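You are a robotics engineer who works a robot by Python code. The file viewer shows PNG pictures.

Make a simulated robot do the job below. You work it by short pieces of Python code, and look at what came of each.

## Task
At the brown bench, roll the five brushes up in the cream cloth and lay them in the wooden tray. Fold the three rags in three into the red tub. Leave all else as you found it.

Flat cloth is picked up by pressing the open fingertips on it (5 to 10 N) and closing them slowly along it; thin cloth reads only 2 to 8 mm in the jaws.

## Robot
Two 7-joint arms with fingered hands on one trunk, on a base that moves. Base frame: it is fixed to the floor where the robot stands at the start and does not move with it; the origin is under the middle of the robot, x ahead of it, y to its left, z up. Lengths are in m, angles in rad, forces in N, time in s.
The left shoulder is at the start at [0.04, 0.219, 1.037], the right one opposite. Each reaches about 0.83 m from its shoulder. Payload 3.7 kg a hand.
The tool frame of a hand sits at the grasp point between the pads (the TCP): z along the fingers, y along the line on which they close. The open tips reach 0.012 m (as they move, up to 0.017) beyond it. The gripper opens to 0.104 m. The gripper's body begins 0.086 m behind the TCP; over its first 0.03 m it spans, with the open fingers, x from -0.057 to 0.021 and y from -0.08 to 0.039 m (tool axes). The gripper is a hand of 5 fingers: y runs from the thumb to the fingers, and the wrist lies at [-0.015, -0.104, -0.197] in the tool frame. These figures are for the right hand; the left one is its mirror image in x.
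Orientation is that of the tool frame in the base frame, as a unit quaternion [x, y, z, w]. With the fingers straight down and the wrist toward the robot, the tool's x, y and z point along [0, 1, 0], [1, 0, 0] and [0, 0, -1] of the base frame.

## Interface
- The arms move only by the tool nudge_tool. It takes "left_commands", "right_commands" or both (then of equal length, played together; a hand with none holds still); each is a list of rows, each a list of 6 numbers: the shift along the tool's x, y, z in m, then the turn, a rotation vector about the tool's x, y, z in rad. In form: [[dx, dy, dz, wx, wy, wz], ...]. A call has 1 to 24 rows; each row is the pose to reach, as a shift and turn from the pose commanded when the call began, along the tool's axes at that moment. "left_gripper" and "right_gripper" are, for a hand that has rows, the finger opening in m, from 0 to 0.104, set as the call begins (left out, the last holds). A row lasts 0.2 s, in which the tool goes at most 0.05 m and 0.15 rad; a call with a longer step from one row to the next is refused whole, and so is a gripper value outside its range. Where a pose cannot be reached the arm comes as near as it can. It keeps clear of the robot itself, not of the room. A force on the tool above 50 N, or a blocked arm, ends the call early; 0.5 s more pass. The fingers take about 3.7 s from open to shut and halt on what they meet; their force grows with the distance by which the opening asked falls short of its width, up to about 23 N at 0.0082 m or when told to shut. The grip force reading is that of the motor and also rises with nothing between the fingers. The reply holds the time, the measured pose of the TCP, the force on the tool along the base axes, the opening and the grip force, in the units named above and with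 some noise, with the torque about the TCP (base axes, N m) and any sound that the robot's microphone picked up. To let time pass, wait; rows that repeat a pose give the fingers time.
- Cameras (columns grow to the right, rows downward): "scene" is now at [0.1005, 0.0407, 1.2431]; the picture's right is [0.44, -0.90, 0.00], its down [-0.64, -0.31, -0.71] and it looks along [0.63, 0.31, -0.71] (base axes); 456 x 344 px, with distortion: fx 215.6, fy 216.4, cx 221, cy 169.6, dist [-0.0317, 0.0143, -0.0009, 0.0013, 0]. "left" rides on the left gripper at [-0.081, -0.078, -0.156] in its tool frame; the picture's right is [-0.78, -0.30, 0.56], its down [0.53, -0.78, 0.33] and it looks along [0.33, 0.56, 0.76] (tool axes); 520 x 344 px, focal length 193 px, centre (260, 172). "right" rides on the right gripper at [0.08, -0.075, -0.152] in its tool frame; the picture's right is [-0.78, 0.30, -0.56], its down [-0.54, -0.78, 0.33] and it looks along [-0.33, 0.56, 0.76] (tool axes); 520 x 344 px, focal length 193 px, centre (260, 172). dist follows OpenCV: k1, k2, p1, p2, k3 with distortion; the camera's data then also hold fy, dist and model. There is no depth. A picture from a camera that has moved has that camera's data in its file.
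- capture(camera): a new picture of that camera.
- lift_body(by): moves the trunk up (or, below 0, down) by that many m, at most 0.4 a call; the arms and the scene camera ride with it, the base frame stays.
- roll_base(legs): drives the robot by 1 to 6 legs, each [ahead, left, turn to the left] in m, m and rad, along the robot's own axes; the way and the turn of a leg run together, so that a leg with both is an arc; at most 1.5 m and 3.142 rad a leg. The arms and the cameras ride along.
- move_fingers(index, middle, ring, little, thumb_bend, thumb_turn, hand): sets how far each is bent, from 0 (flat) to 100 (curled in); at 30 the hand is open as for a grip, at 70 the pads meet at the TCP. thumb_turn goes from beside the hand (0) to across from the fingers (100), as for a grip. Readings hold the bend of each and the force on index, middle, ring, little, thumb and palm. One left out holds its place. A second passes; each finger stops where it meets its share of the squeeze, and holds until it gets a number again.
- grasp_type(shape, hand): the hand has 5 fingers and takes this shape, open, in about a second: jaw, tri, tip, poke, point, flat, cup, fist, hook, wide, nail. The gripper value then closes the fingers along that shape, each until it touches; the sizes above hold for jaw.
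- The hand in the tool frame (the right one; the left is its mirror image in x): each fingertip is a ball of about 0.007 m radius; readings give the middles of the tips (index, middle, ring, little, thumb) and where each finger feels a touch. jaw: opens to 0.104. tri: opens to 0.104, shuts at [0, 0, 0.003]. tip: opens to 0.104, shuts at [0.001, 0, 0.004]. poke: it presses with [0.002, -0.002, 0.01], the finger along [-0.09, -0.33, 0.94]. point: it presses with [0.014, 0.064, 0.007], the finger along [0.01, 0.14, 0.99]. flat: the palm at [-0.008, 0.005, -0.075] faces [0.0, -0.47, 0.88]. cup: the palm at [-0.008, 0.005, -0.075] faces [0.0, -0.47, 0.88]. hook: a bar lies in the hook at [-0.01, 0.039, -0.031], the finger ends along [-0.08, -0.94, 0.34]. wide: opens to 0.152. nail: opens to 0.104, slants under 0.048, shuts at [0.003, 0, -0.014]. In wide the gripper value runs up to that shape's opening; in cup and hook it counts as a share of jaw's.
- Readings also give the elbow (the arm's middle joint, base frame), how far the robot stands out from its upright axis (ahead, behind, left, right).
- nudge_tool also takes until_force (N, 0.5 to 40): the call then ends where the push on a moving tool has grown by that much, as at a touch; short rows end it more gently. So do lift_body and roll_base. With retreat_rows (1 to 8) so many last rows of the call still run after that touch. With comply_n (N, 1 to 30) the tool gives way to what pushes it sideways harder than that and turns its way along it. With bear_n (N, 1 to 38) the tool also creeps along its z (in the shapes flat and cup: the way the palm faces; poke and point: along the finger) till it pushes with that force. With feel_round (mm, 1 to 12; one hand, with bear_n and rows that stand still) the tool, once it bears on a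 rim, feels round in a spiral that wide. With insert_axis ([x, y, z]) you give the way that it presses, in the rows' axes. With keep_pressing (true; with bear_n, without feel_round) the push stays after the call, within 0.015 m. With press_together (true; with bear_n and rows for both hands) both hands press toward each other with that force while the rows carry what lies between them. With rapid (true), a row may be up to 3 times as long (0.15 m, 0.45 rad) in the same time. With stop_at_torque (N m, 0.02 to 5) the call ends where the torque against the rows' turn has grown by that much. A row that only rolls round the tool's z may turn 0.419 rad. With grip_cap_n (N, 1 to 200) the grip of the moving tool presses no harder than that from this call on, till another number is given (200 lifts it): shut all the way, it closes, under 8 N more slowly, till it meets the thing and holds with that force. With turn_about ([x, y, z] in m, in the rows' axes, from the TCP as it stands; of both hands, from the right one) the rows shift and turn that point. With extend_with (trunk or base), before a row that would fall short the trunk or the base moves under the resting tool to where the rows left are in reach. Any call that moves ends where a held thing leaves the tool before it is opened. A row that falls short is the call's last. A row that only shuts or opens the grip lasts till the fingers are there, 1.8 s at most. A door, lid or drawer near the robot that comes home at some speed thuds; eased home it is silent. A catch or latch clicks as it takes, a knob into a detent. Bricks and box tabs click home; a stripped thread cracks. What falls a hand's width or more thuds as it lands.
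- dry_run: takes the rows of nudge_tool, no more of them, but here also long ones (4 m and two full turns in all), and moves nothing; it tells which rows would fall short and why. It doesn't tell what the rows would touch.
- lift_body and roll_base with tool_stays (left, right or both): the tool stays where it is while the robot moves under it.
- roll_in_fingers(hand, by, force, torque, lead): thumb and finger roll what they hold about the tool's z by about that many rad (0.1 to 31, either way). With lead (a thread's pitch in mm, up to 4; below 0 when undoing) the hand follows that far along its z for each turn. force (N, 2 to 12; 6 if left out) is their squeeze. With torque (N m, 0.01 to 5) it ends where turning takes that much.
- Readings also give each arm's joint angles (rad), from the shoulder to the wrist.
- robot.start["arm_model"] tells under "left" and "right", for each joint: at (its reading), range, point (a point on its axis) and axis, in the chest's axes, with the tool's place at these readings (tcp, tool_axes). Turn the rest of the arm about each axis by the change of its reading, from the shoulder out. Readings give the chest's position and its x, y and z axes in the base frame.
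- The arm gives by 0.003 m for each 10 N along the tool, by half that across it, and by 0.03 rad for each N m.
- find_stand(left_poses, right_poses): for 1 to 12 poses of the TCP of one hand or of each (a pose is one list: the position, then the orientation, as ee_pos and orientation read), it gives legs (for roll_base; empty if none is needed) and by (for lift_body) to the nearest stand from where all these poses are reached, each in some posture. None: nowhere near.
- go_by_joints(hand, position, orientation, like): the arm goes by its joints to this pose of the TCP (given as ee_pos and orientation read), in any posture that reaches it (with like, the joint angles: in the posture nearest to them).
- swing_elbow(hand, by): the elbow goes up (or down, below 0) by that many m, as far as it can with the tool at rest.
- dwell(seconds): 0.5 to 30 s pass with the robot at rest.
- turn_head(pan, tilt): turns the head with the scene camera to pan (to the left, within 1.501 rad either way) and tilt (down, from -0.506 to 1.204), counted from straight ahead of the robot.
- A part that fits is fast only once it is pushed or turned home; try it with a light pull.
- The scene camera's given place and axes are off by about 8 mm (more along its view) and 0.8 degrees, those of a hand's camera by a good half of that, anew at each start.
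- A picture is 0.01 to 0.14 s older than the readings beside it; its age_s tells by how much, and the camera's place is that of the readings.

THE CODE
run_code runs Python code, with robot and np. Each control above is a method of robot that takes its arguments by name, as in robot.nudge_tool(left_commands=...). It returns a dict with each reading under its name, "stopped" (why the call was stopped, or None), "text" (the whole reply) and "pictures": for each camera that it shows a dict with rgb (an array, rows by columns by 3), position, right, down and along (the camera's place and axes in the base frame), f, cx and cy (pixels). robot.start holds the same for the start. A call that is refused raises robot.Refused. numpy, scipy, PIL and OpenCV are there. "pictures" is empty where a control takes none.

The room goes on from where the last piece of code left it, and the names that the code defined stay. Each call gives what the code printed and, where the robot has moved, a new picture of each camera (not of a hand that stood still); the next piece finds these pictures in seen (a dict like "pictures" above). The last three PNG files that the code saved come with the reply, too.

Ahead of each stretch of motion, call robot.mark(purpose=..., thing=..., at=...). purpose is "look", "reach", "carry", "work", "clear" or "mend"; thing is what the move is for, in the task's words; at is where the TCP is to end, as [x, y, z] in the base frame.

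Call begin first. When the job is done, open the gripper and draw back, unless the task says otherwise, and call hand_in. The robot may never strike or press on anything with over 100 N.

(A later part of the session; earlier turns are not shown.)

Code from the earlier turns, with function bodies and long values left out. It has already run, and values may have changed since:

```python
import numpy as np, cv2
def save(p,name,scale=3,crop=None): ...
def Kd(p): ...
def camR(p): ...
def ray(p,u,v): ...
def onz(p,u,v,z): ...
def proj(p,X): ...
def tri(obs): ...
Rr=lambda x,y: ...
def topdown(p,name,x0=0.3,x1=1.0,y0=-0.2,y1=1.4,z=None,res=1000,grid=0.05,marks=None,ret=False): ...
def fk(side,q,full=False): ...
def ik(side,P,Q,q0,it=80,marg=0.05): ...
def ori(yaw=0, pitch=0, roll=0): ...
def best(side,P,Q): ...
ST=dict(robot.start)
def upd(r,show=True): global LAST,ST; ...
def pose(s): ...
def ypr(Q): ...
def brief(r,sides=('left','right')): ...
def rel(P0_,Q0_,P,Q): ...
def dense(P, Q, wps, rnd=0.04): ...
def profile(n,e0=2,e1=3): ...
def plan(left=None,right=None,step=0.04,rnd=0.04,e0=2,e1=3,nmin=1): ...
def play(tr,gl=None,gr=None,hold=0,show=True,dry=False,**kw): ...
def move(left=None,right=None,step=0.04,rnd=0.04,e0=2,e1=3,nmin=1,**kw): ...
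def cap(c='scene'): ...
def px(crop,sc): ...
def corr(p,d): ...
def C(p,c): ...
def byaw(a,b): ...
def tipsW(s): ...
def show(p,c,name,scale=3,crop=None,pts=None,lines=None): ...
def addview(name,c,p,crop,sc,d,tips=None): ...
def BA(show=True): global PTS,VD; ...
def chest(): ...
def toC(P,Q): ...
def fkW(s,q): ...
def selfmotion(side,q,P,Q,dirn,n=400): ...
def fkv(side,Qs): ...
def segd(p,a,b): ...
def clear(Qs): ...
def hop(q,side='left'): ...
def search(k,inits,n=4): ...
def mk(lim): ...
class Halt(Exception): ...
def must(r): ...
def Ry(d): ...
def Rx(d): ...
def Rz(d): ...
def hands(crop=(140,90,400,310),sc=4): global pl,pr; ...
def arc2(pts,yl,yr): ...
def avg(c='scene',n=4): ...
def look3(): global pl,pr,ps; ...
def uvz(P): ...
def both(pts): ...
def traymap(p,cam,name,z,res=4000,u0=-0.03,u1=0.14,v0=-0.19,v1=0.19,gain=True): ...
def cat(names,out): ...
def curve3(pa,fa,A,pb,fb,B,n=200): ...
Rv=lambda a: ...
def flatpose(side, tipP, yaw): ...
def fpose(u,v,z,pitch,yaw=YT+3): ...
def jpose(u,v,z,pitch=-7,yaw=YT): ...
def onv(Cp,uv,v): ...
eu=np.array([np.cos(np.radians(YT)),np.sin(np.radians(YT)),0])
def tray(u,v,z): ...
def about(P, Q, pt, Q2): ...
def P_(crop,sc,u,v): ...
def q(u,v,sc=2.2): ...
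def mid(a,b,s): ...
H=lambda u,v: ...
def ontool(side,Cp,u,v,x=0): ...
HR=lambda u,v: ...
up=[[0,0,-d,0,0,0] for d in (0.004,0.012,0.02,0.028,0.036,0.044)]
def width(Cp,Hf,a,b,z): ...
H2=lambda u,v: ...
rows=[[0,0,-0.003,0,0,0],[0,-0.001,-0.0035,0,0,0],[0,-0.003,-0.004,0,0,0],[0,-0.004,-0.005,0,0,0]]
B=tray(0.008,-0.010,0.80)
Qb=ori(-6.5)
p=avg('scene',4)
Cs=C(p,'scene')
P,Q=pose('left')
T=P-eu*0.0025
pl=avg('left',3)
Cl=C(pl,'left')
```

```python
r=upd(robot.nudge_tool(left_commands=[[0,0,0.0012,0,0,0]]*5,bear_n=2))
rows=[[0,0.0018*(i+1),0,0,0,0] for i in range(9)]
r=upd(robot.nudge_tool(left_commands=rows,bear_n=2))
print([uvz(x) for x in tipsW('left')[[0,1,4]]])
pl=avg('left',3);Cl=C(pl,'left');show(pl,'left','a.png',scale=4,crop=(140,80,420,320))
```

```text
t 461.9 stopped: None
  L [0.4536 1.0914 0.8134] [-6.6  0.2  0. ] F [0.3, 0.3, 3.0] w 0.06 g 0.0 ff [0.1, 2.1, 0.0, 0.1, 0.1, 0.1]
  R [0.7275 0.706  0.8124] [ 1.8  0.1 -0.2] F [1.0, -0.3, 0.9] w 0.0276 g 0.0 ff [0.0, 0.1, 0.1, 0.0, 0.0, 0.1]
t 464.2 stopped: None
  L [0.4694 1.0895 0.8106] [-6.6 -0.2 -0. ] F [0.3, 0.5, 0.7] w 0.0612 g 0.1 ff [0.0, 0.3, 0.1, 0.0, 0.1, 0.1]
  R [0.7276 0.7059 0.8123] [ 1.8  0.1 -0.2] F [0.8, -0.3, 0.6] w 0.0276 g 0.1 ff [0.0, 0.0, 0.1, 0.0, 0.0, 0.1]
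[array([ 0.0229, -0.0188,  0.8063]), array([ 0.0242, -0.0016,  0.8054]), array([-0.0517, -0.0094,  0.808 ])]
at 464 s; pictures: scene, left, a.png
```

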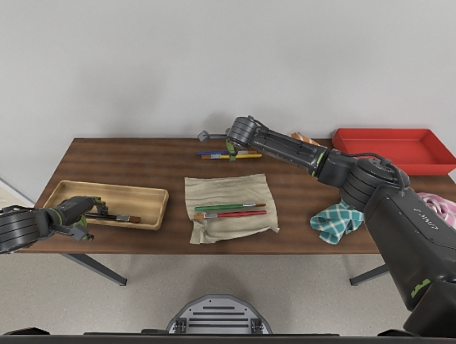

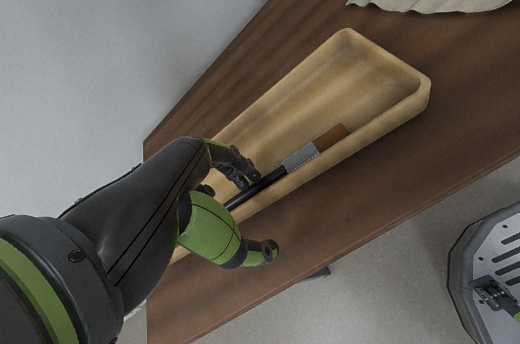

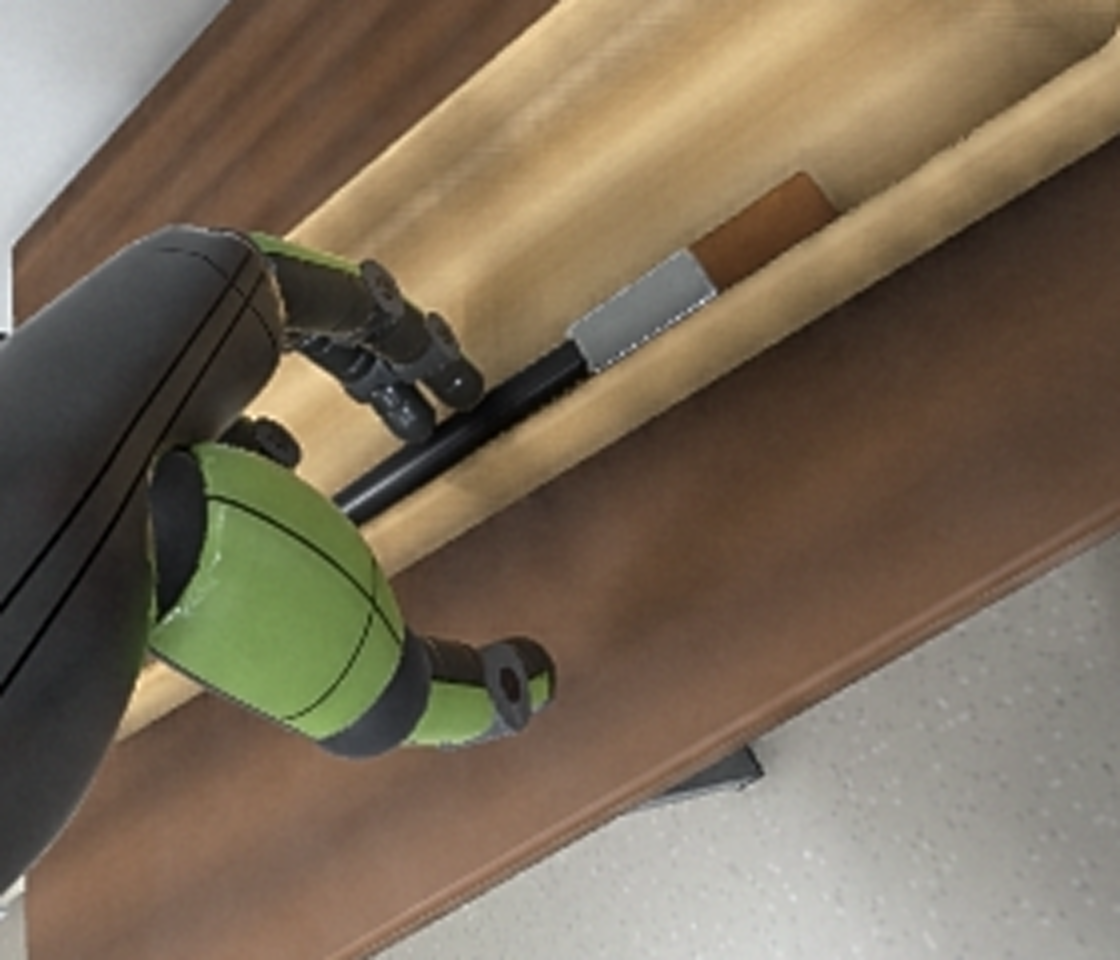

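```python
bk=[onz(Cl,*H2(*a),0.7945) for a in [(345,510),(460,432),(575,358),(820,197)]]
print([np.round(uvz(x),4) for x in bk])
print([np.round(uvz(onz(Cl,*H2(*a),0.809)),4) for a in [(360,523),(598,373),(840,215),(1100,65)]])
P,Q=pose('left')
A=P-eu*0.0160
def zz(P,z): P=P.copy();P[2]=z;return P
r=move(left=[(zz(P,0.817),Q),(zz(A,0.817),Q),(zz(A,0.8105),Q)],step=0.005,rnd=0.003,e0=1,e1=1)
print([uvz(x) for x in tipsW('left')[[0,1,4]]])
pl=avg('left',3);Cl=C(pl,'left');show(pl,'left','a.png',scale=4,crop=(140,80,420,320))
```

```text
[array([0.0182, 0.0367, 0.7945]), array([ 0.0181, -0.009 ,  0.7945]), array([ 0.0169, -0.0486,  0.7945]), array([ 0.0157, -0.1188,  0.7945])]
[array([0.0024, 0.0214, 0.809 ]), array([ 0.0003, -0.0561,  0.809 ]), array([-0.0002, -0.1175,  0.809 ]), array([-0.0042, -0.1671,  0.809 ])]
t 465.9 stopped: None
  L [0.4535 1.0913 0.8104] [-6.5 -0.2 -0. ] F [0.6, 0.4, 0.5] w 0.0612 g 0.2 ff [0.1, 0.4, 0.0, 0.0, 0.0, 0.1]
[array([ 0.007 , -0.0186,  0.8061]), array([ 0.0082, -0.0013,  0.8052]), array([-0.0677, -0.0093,  0.8078])]
at 466 s; pictures: scene, left, a.png
```

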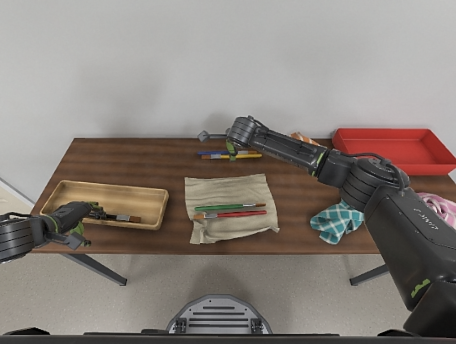

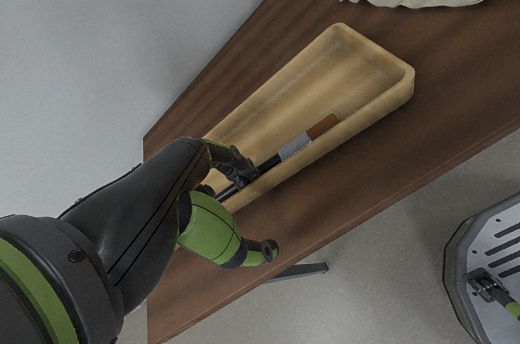

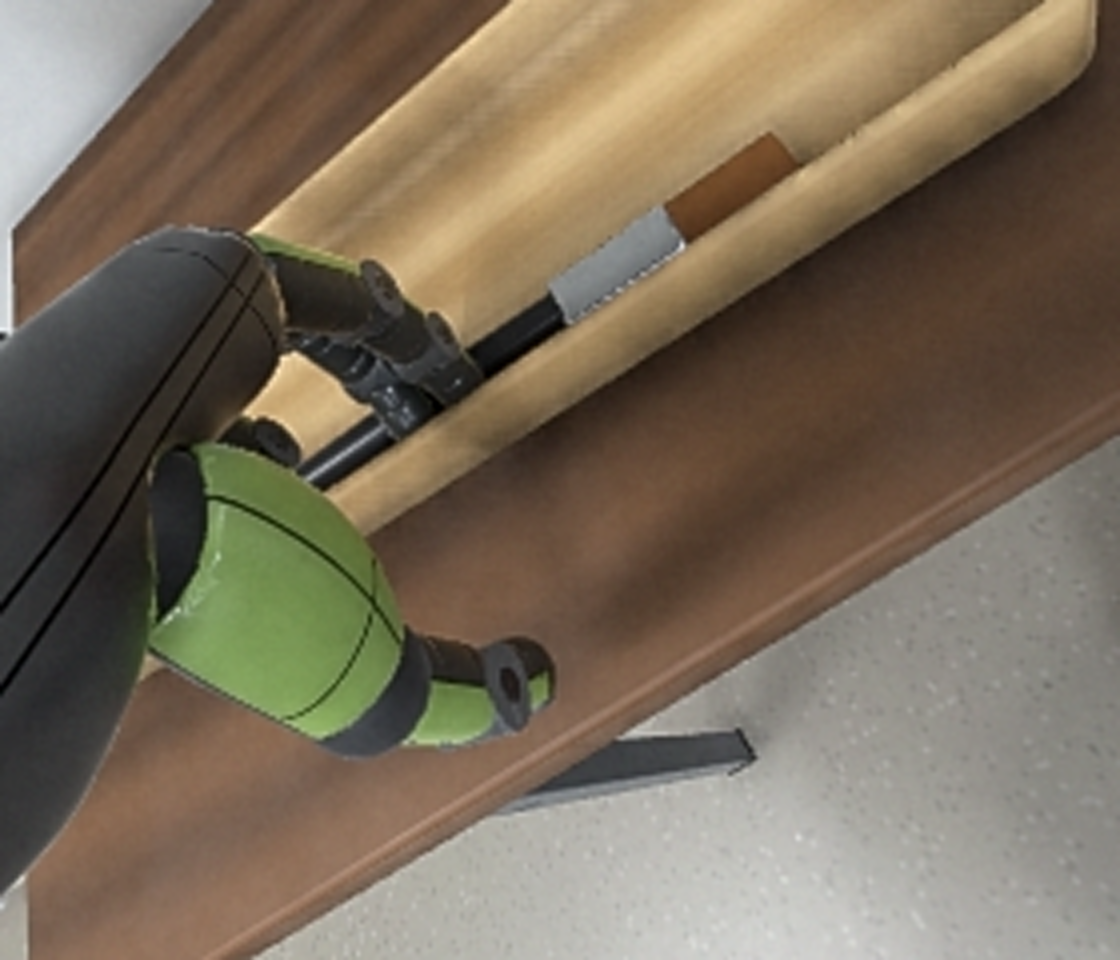

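```python
P,Q=pose('left')
r=move(left=[(zz(P+eu*0.006,0.8075),Q),(zz(P+eu*0.031,0.806),Q)],step=0.004,rnd=0.003,e0=1,e1=2)
P,Q=pose('left')
T=tray(0.052,-0.008,0.836)
r=move(left=[(zz(P-eu*0.002,0.832),Q),(T,Q)],step=0.015,rnd=0.008,e0=1,e1=2)
pl=avg('left',3);Cl=C(pl,'left');show(pl,'left','a.png',scale=4,crop=(140,80,420,320))
pr=avg('right',3);Cr=C(pr,'right')
yy=[onz(Cr,*HR(*a),0.7845) for a in [(176,222),(415,377),(540,455),(640,512)]]
bb=[onz(Cr,*HR(*a),0.7845) for a in [(160,138),(400,303),(520,383),(605,432)]]
print(np.round(yy,4),np.round(bb,4),tipsW('right')[[0,4]])
print('index by cam',ontool('right',Cr,*HR(605,362),0.0025),'thumb',ontool('right',Cr,*HR(560,512),0.0035),'dip',ontool('right',Cr,*HR(660,290),0.0025))
```

```text
t 468.0 stopped: None
  L [0.4836 1.0878 0.8074] [-6.6  0.1  0.1] F [-0.8, 0.7, 2.3] w 0.062 g 0.0 ff [0.0, 2.3, 0.0, 0.1, 0.0, 0.0]
t 469.7 stopped: None
  L [0.5356 1.0846 0.8351] [-6.6 -0.2 -0. ] F [0.1, 0.3, 0.2] w 0.0616 g 0.0 ff [0.1, 0.0, 0.0, 0.0, 0.0, 0.1]
[[0.737  0.8136 0.7845]
 [0.7371 0.7429 0.7845]
 [0.738  0.6992 0.7845]
 [0.7404 0.6601 0.7845]] [[0.7542 0.8291 0.7845]
 [0.7539 0.7566 0.7845]
 [0.7545 0.7139 0.7845]
 [0.7572 0.6811 0.7845]] [[0.7483 0.7083 0.8252]
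 [0.705  0.7072 0.8272]]
index by cam [ 0.0025  0.0235 -0.0102] thumb [ 0.0035 -0.0207 -0.014 ] dip [ 0.0025  0.0404 -0.0264]
at 470 s; pictures: scene, left, a.png
```

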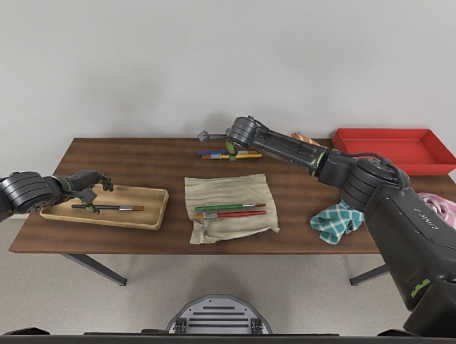

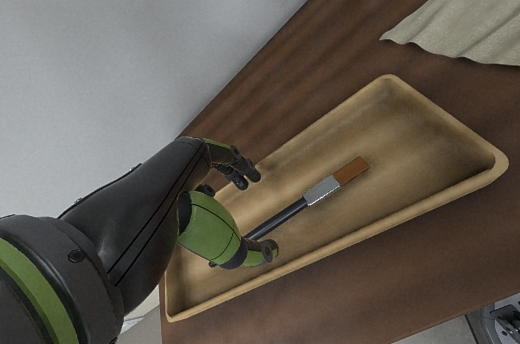

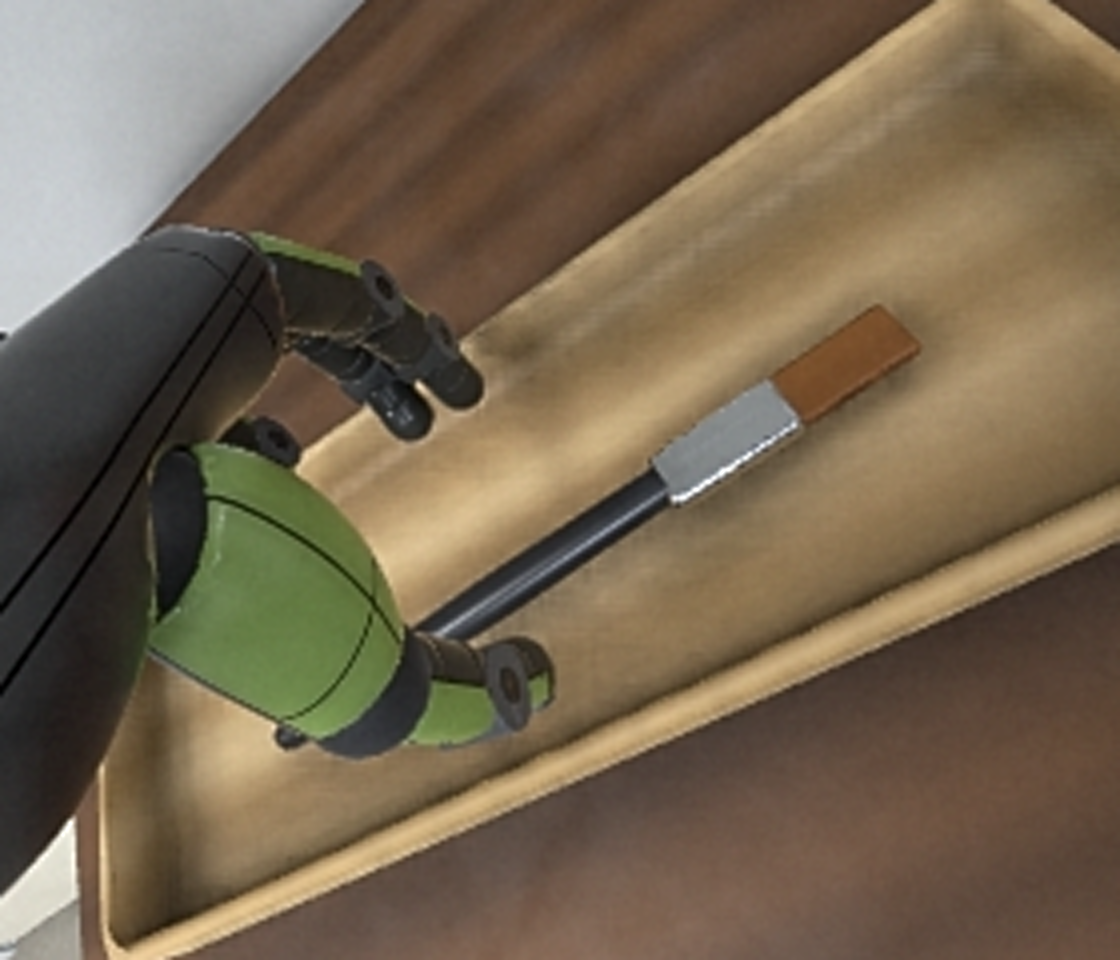

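```python
Q=ori(1.0)
robot.mark(purpose='mend',thing='yellow brush',at=[0.711,0.703,0.772])
r=move(right=[(np.array([0.7232,0.703,0.795]),Q),(np.array([0.7232,0.703,0.7845]),Q)],step=0.008,rnd=0.002,e0=1,e1=1)
r=move(right=[(np.array([0.718,0.703,0.7805]),Q),(np.array([0.7105,0.703,0.7745]),Q)],step=0.003,rnd=0.002,e0=0,e1=1)
hands()
```

```text
t 470.9 stopped: None
  R [0.7237 0.7034 0.7847] [1.1 0.1 0.2] F [0.9, -0.3, 0.6] w 0.0276 g 0.1 ff [0.0, 0.1, 0.0, 0.1, 0.1, 0.0]
t 472.5 stopped: None
  R [0.7145 0.7034 0.783 ] [0.5 1.  0.5] F [5.0, -1.5, 13.6] w 0.0304 g 0.0 ff [13.0, 0.1, 0.0, 0.0, 0.0, 0.0]
at 473 s; pictures: scene, right, a.png, b.png
```

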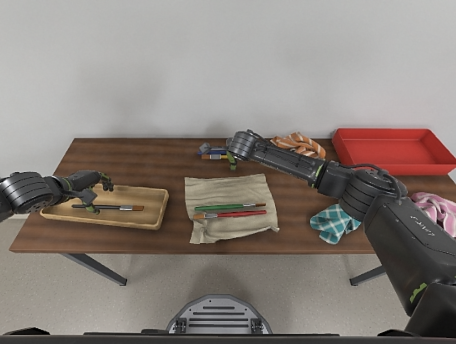

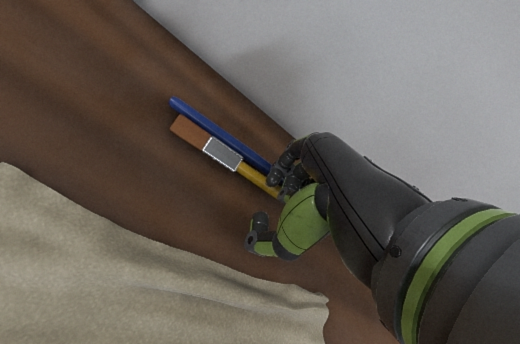

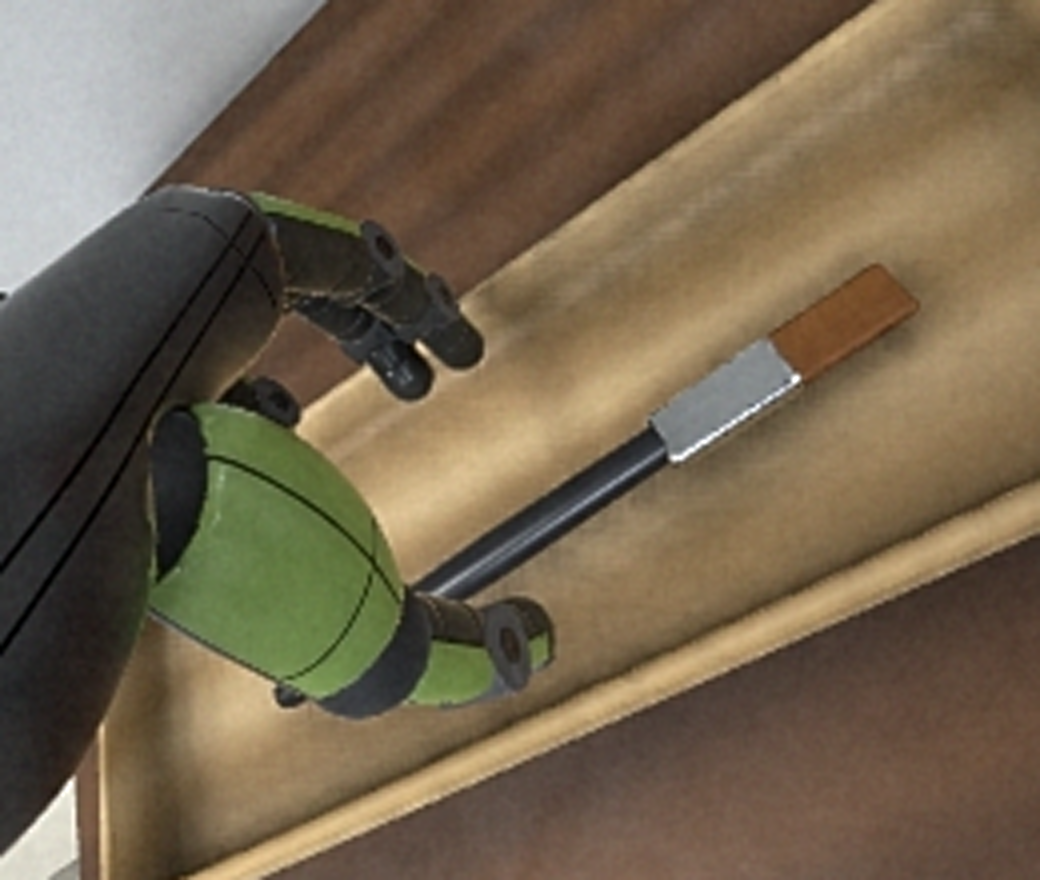

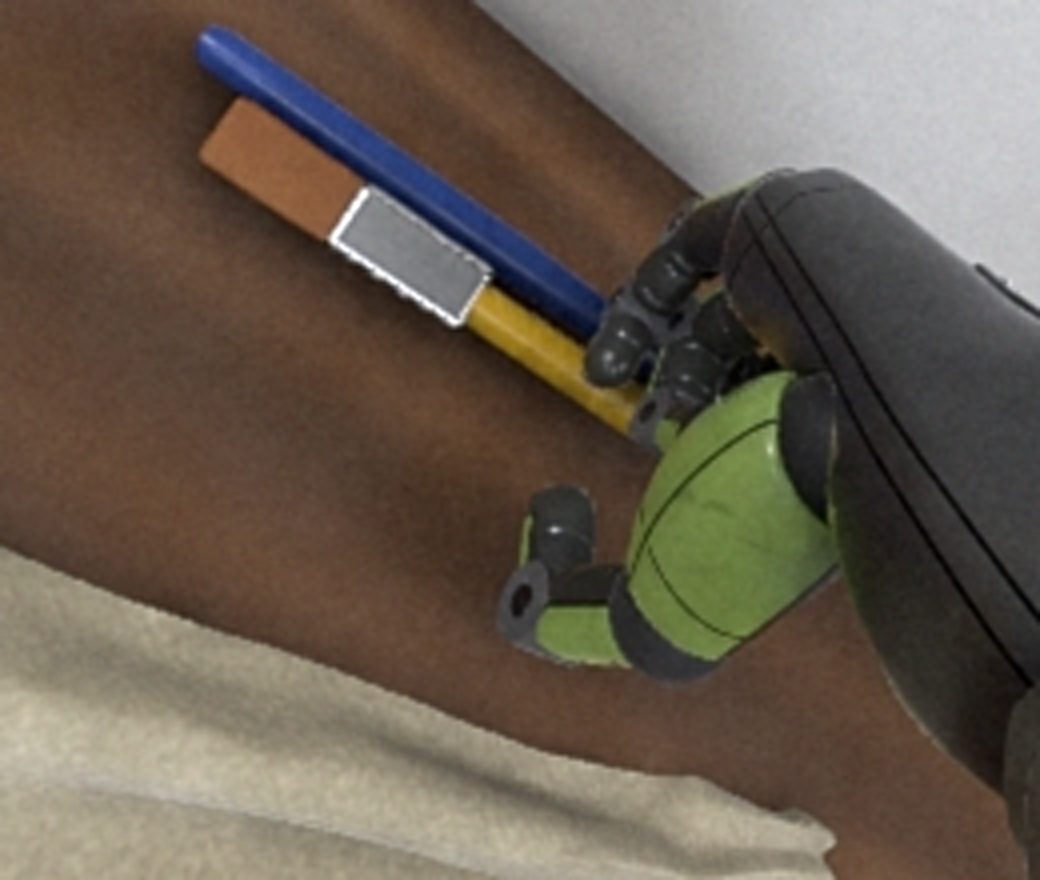

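```python
rows=[[0,0.001,-0.007,0,0,0],[0,-0.001,-0.0075,0,0,0],[0,-0.004,-0.0075,0,0,0],[0,-0.008,-0.0075,0,0,0],[0,-0.012,-0.0075,0,0,0],[0,-0.015,-0.0075,0,0,0]]
r=upd(robot.nudge_tool(right_commands=rows))
pr=avg('right',3);Cr=C(pr,'right');show(pr,'right','b.png',scale=4,crop=(120,90,380,310))
```

```text
t 474.2 stopped: None
  L [0.5351 1.0845 0.835 ] [-6.6 -0.1  0.1] F [0.2, 0.3, 0.4] w 0.0616 g 0.1 ff [0.0, 0.0, 0.0, 0.1, 0.0, 0.1]
  R [0.6954 0.7029 0.7826] [0.6 0.2 0.1] F [0.8, -0.2, 0.6] w 0.028 g 0.1 ff [0.0, 0.0, 0.1, 0.1, 0.0, 0.0]
at 474 s; pictures: scene, right, b.png
```

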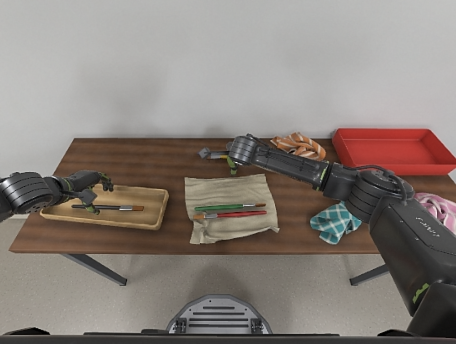

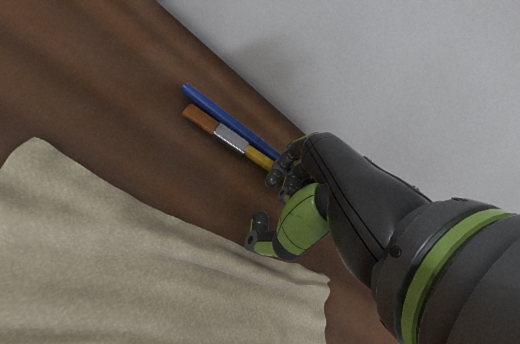

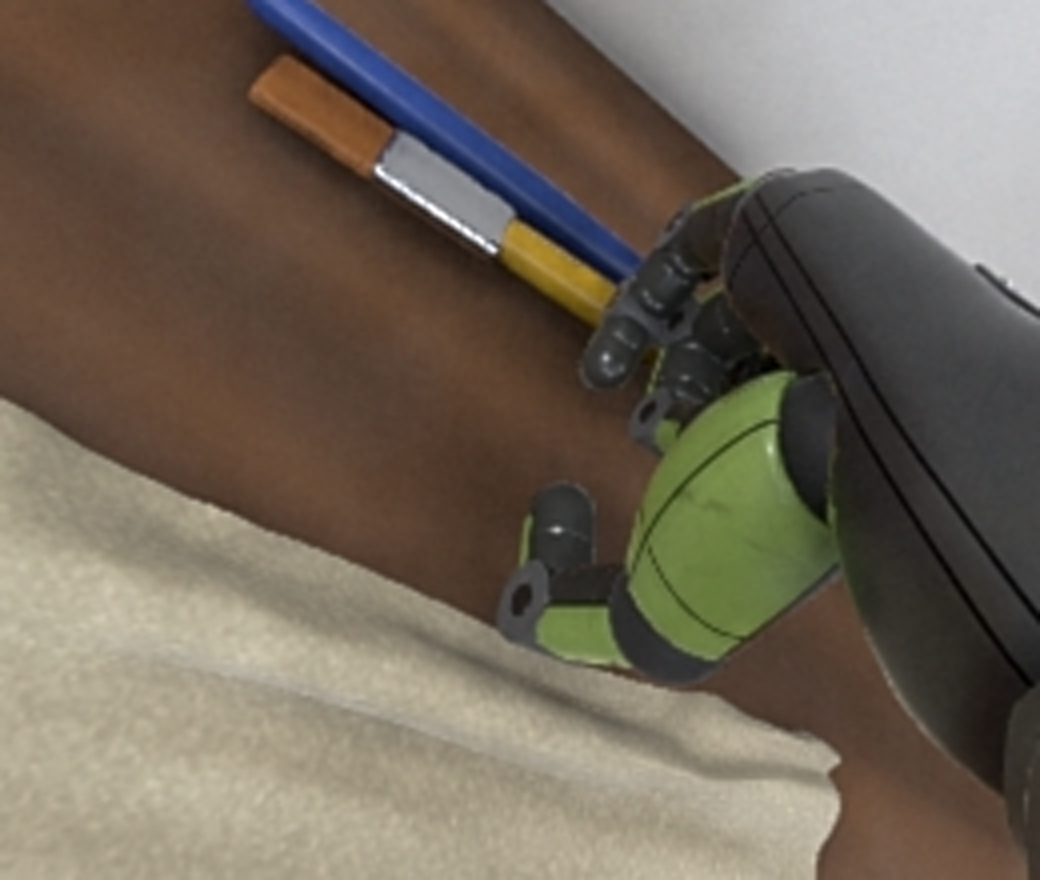

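```python
yy=[onz(Cr,*HR(*a),0.7845) for a in [(268,78),(508,238),(605,305)]]
bb=[onz(Cr,*HR(*a),0.7845) for a in [(258,5),(500,178),(632,268)]]
print(np.round(yy,4),np.round(bb,4),tipsW('right')[[0,4]])
p=avg('scene',4);Cs=C(p,'scene')
topdown(Cs,'t.png',0.6,0.85,0.55,0.9,z=0.787,res=3000)
```

```text
[[0.7366 0.8111 0.7845]
 [0.7401 0.7412 0.7845]
 [0.7412 0.7071 0.7845]] [[0.7533 0.8235 0.7845]
 [0.7559 0.7507 0.7845]
 [0.759  0.7028 0.7845]] [[0.7163 0.7053 0.7953]
 [0.6727 0.7044 0.7974]]
at 474 s; pictures: t.png
```

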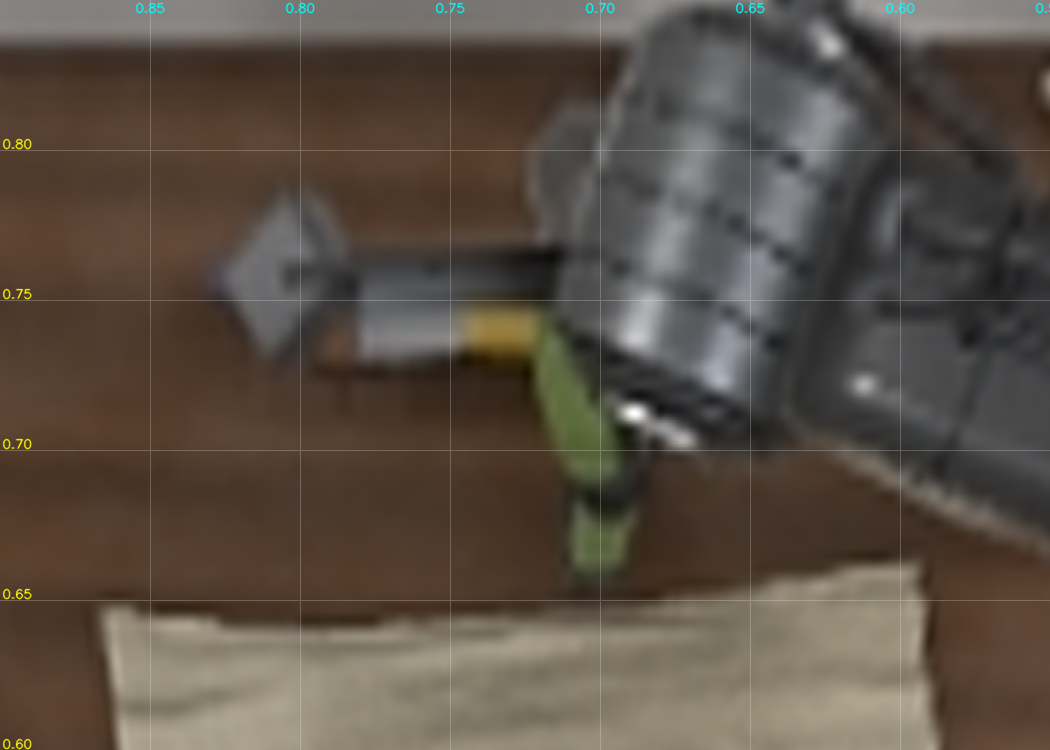

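```python
P,Q=pose('right');Q=ori(0)
r=move(right=[(zz(P,0.796),Q),(np.array([0.7425,0.5935,0.798]),Q),(np.array([0.7425,0.5935,0.7765]),Q)],step=0.025,rnd=0.008,e0=1,e1=3,gr=0.024)
pr=avg('right',3);Cr=C(pr,'right');show(pr,'right','b.png',scale=4,crop=(120,50,380,270))
```

```text
t 476.0 stopped: None
  R [0.7428 0.5933 0.7764] [ 0.3 -0.2  0. ] F [1.1, 0.1, 0.4] w 0.0238 g 0.1 ff [0.0, 0.0, 0.0, 0.0, 0.0, 0.1]
at 476 s; pictures: scene, right, b.png
```

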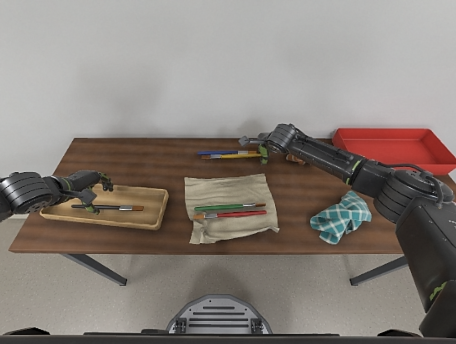

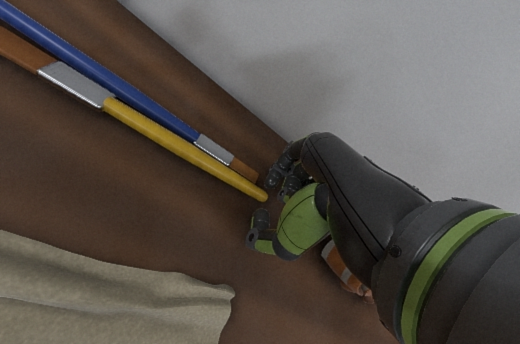

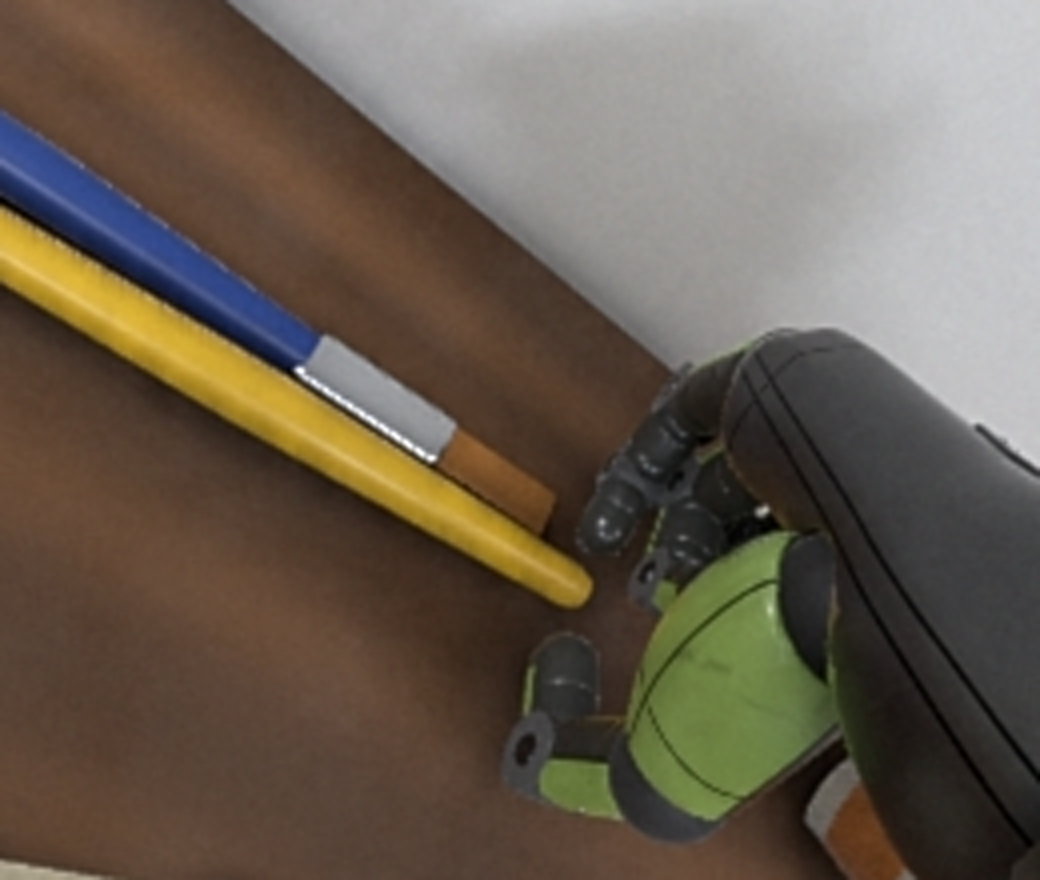

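```python
r=move(right=[(np.array([0.7395,0.5995,0.7745]),ori(0)),(np.array([0.698,0.612,0.7745]),ori(-10))],step=0.008,rnd=0.003,e0=1,e1=2)
P,Q=pose('right')
r=move(right=[(zz(P+[0.002,0,0],0.797),Q),(np.array([0.720,0.70,0.803]),ori(-13))],step=0.025,rnd=0.01,e0=1,e1=2)
pr=avg('right',3);Cr=C(pr,'right');show(pr,'right','b.png',scale=4,crop=(120,90,380,310))
```

```text
t 478.0 stopped: None
  R [0.6976 0.6124 0.775 ] [-10.4  -0.1  -0.2] F [1.0, -0.1, 0.6] w 0.0238 g 0.1 ff [0.0, 0.0, 0.0, 0.1, 0.0, 0.0]
t 479.6 stopped: None
  R [0.7193 0.6997 0.8025] [-12.9   0.2   0.3] F [0.8, -0.1, 0.7] w 0.0238 g 0.1 ff [0.0, 0.1, 0.0, 0.0, 0.0, 0.0]
at 480 s; pictures: scene, right, b.png
```

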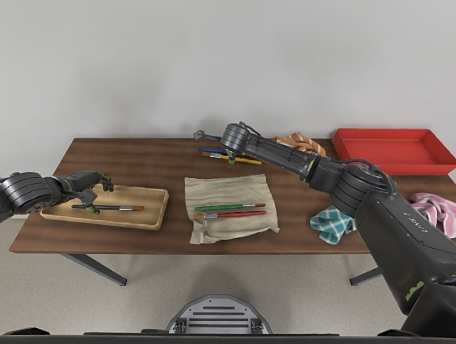

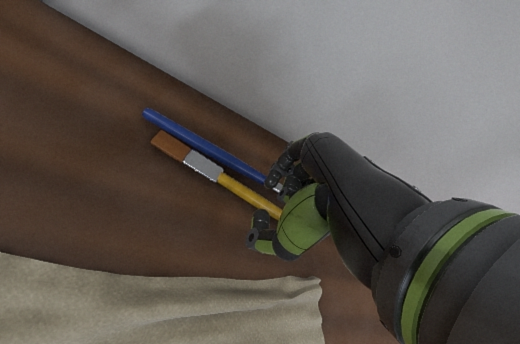

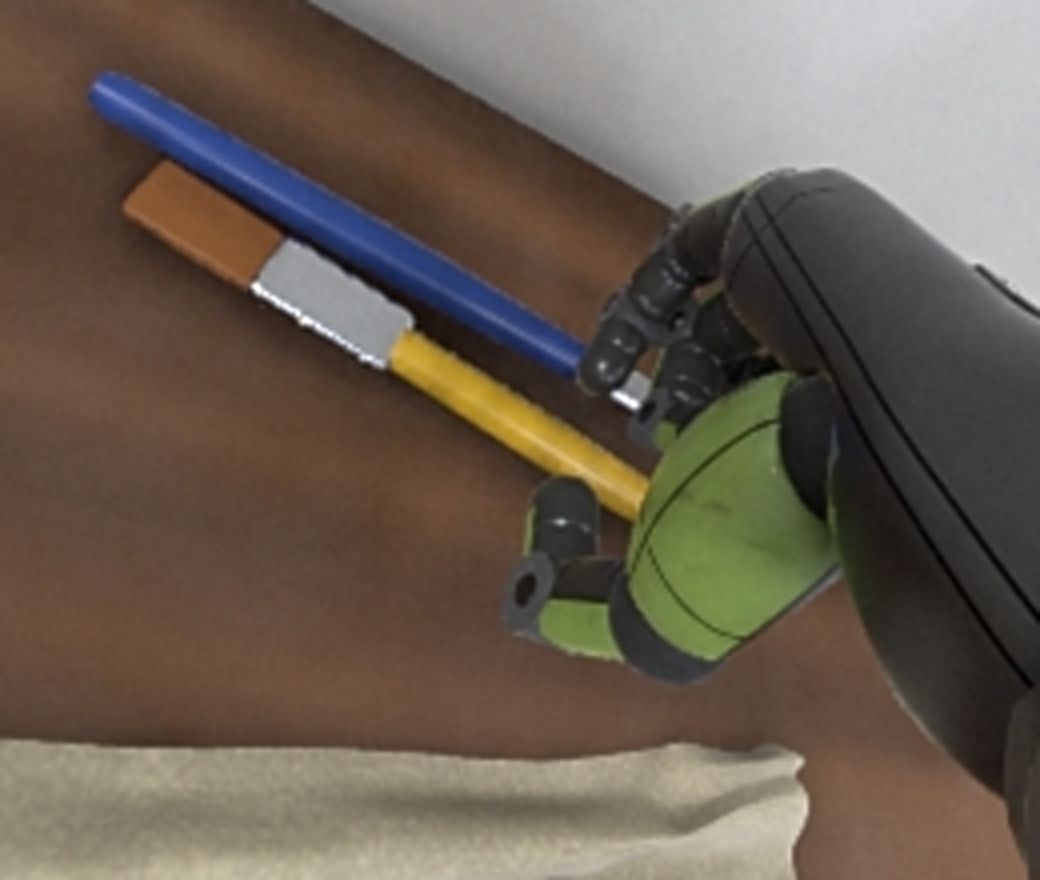

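```python
yy=[onz(Cr,*HR(*a),0.7845) for a in [(143,185),(402,352),(540,438),(640,503)]]
bb=[onz(Cr,*HR(*a),0.7845) for a in [(96,85),(350,235),(500,315),(578,362)]]
print(np.round(yy,4),np.round(bb,4),tipsW('right')[[0,4]])
d=yy[0]-yy[-1];print(np.degrees(np.arctan2(-d[0],d[1])))
Gy=mid(yy[0],yy[-1],0.106);print(Gy)
```

```text
[[0.7565 0.811  0.7845]
 [0.739  0.7418 0.7845]
 [0.7286 0.6974 0.7845]
 [0.7192 0.6608 0.7845]] [[0.7767 0.8282 0.7845]
 [0.7659 0.7629 0.7845]
 [0.7607 0.716  0.7845]
 [0.7558 0.6878 0.7845]] [[0.7398 0.6973 0.8157]
 [0.6999 0.7064 0.8168]]
-13.92331064761512
[0.731  0.7081 0.7845]
at 480 s; pictures: none, as the robot has not moved
```

```python
Q=ori(-14);n_=Q[:,1];a_=Q[:,0]
T=Gy-0.0072*n_-0.003*a_
r=move(right=[(zz(T,0.792),Q),(zz(T,0.7785),Q)],step=0.008,rnd=0.002,e0=1,e1=2)
if ST['right_wrist_force'][2]<2.5:
    r=move(right=[(zz(T-0.004*n_,0.7775),Q),(zz(T-0.008*n_,0.774),Q)],step=0.003,rnd=0.001,e0=0,e1=1)
    r=upd(robot.nudge_tool(right_commands=[[0]*6]*5,bear_n=3))
pr=avg('right',3);Cr=C(pr,'right');show(pr,'right','b.png',scale=4,crop=(120,90,380,310))
```

```text
t 481.2 stopped: None
  R [0.7236 0.7068 0.7787] [-13.8   0.2   0. ] F [1.2, -0.2, 2.6] w 0.0244 g 0.1 ff [2.4, 0.0, 0.0, 0.0, 0.0, 0.1]
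at 481 s; pictures: scene, right, b.png
```

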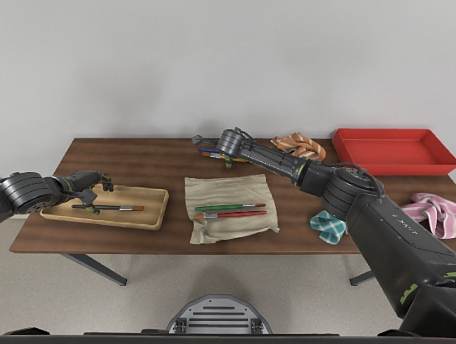

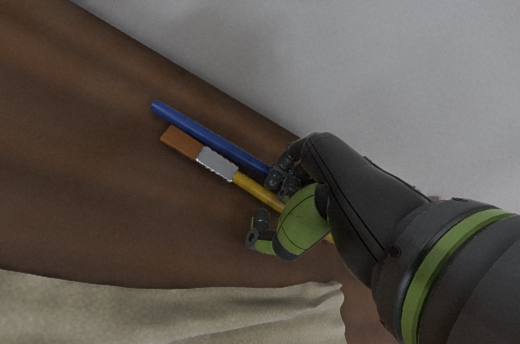

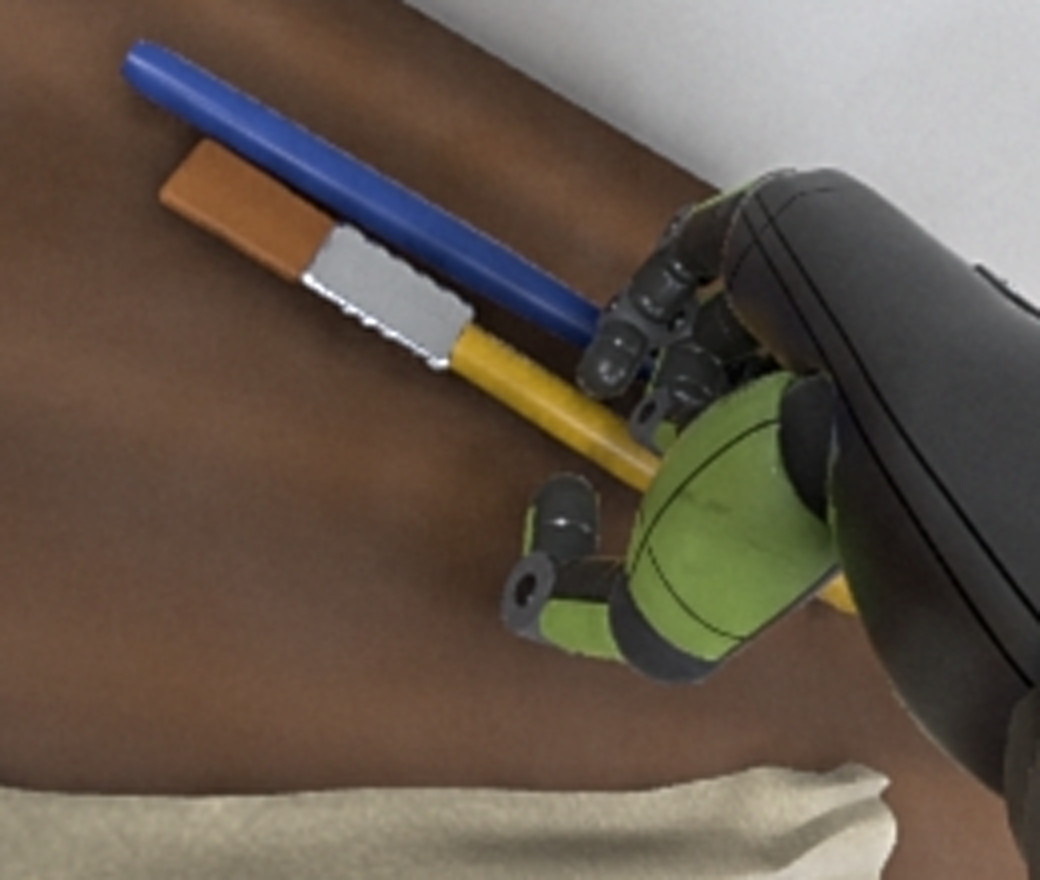

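```python
rows=[[0,-0.002,-0.0005,0,0,0],[0,-0.005,-0.0005,0,0,0],[0,-0.008,0,0,0,0],[0,-0.011,0.001,0,0,0],[0,-0.013,0.003,0,0,0],[0,-0.014,0.0045,0,0,0]]
r=upd(robot.nudge_tool(right_commands=rows))
pr=avg('right',3);Cr=C(pr,'right');show(pr,'right','b.png',scale=4,crop=(120,90,380,310))
```

```text
t 482.8 stopped: None
  L [0.5351 1.0845 0.8349] [-6.6 -0.2 -0. ] F [0.2, 0.4, 0.3] w 0.0616 g 0.0 ff [0.1, 0.0, 0.0, 0.1, 0.0, 0.0]
  R [0.71   0.7102 0.7728] [-13.8   0.   -0.2] F [0.7, -0.5, 0.7] w 0.0236 g 0.1 ff [0.0, 0.0, 0.0, 0.1, 0.0, 0.1]
at 483 s; pictures: scene, right, b.png
```

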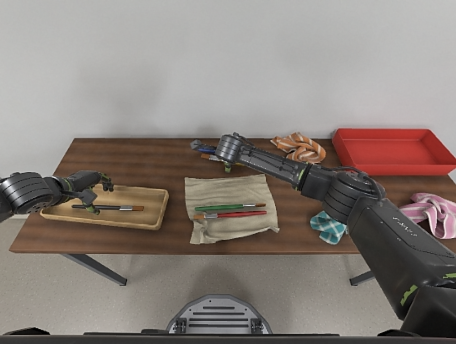

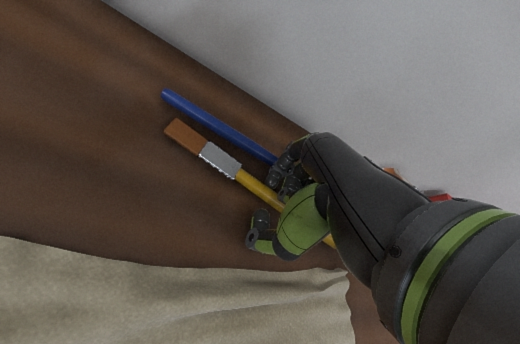

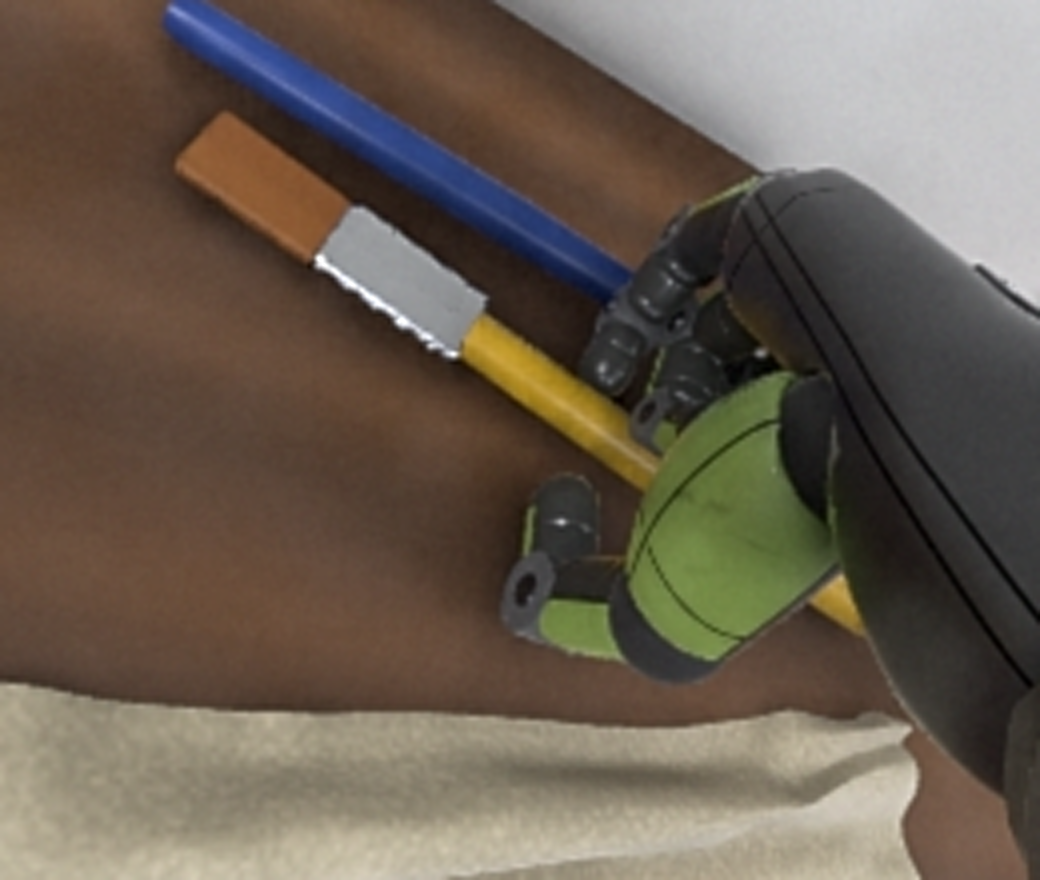

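```python
z=[[0]*6]*5
r=upd(robot.nudge_tool(right_commands=z[:4],bear_n=3),False)
r=upd(robot.nudge_tool(right_commands=z,right_gripper=0.0,grip_cap_n=5,bear_n=3))
r=upd(robot.nudge_tool(right_commands=up[:5]))
if ST['right_width']>0.003:
    robot.mark(purpose='mend',thing='yellow brush',at=[0.522,0.711,0.79])
    P,Q=pose('right')
    r=move(right=[(np.array([0.62,0.71,0.818]),ori(-5)),(np.array([0.523,0.711,0.808]),ori(3.5))],step=0.025,rnd=0.02,e0=2,e1=3)
pr=avg('right',3);Cr=C(pr,'right');show(pr,'right','b.png',scale=4,crop=(120,90,380,310))
```

```text
t 486.1 stopped: None
  L [0.535  1.0845 0.835 ] [-6.6 -0.1  0.1] F [0.2, 0.5, 0.4] w 0.0616 g 0.1 ff [0.0, 0.0, 0.0, 0.0, 0.0, 0.1]
  R [0.7098 0.71   0.7705] [-13.9   0.2   0. ] F [0.6, -1.1, 3.9] w 0.0092 g 4.4 ff [6.5, 0.1, 0.1, 0.0, 4.4, 0.1]
t 487.6 stopped: None
  L [0.5351 1.0845 0.8349] [-6.6 -0.2 -0. ] F [0.2, 0.4, 0.3] w 0.0616 g 0.2 ff [0.1, 0.0, 0.0, 0.1, 0.0, 0.0]
  R [0.7097 0.7105 0.8061] [-13.8   0.   -0.2] F [0.8, 0.0, 0.2] w 0.0088 g 5.2 ff [3.8, 0.0, 0.1, 0.0, 3.9, 0.0]
t 490.0 stopped: None
  R [0.5225 0.7109 0.8082] [ 3.4 -0.2  0. ] F [0.6, -0.3, 0.4] w 0.0088 g 4.4 ff [3.8, 0.0, 0.0, 0.0, 3.8, 0.0]
at 490 s; pictures: scene, right, b.png
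```

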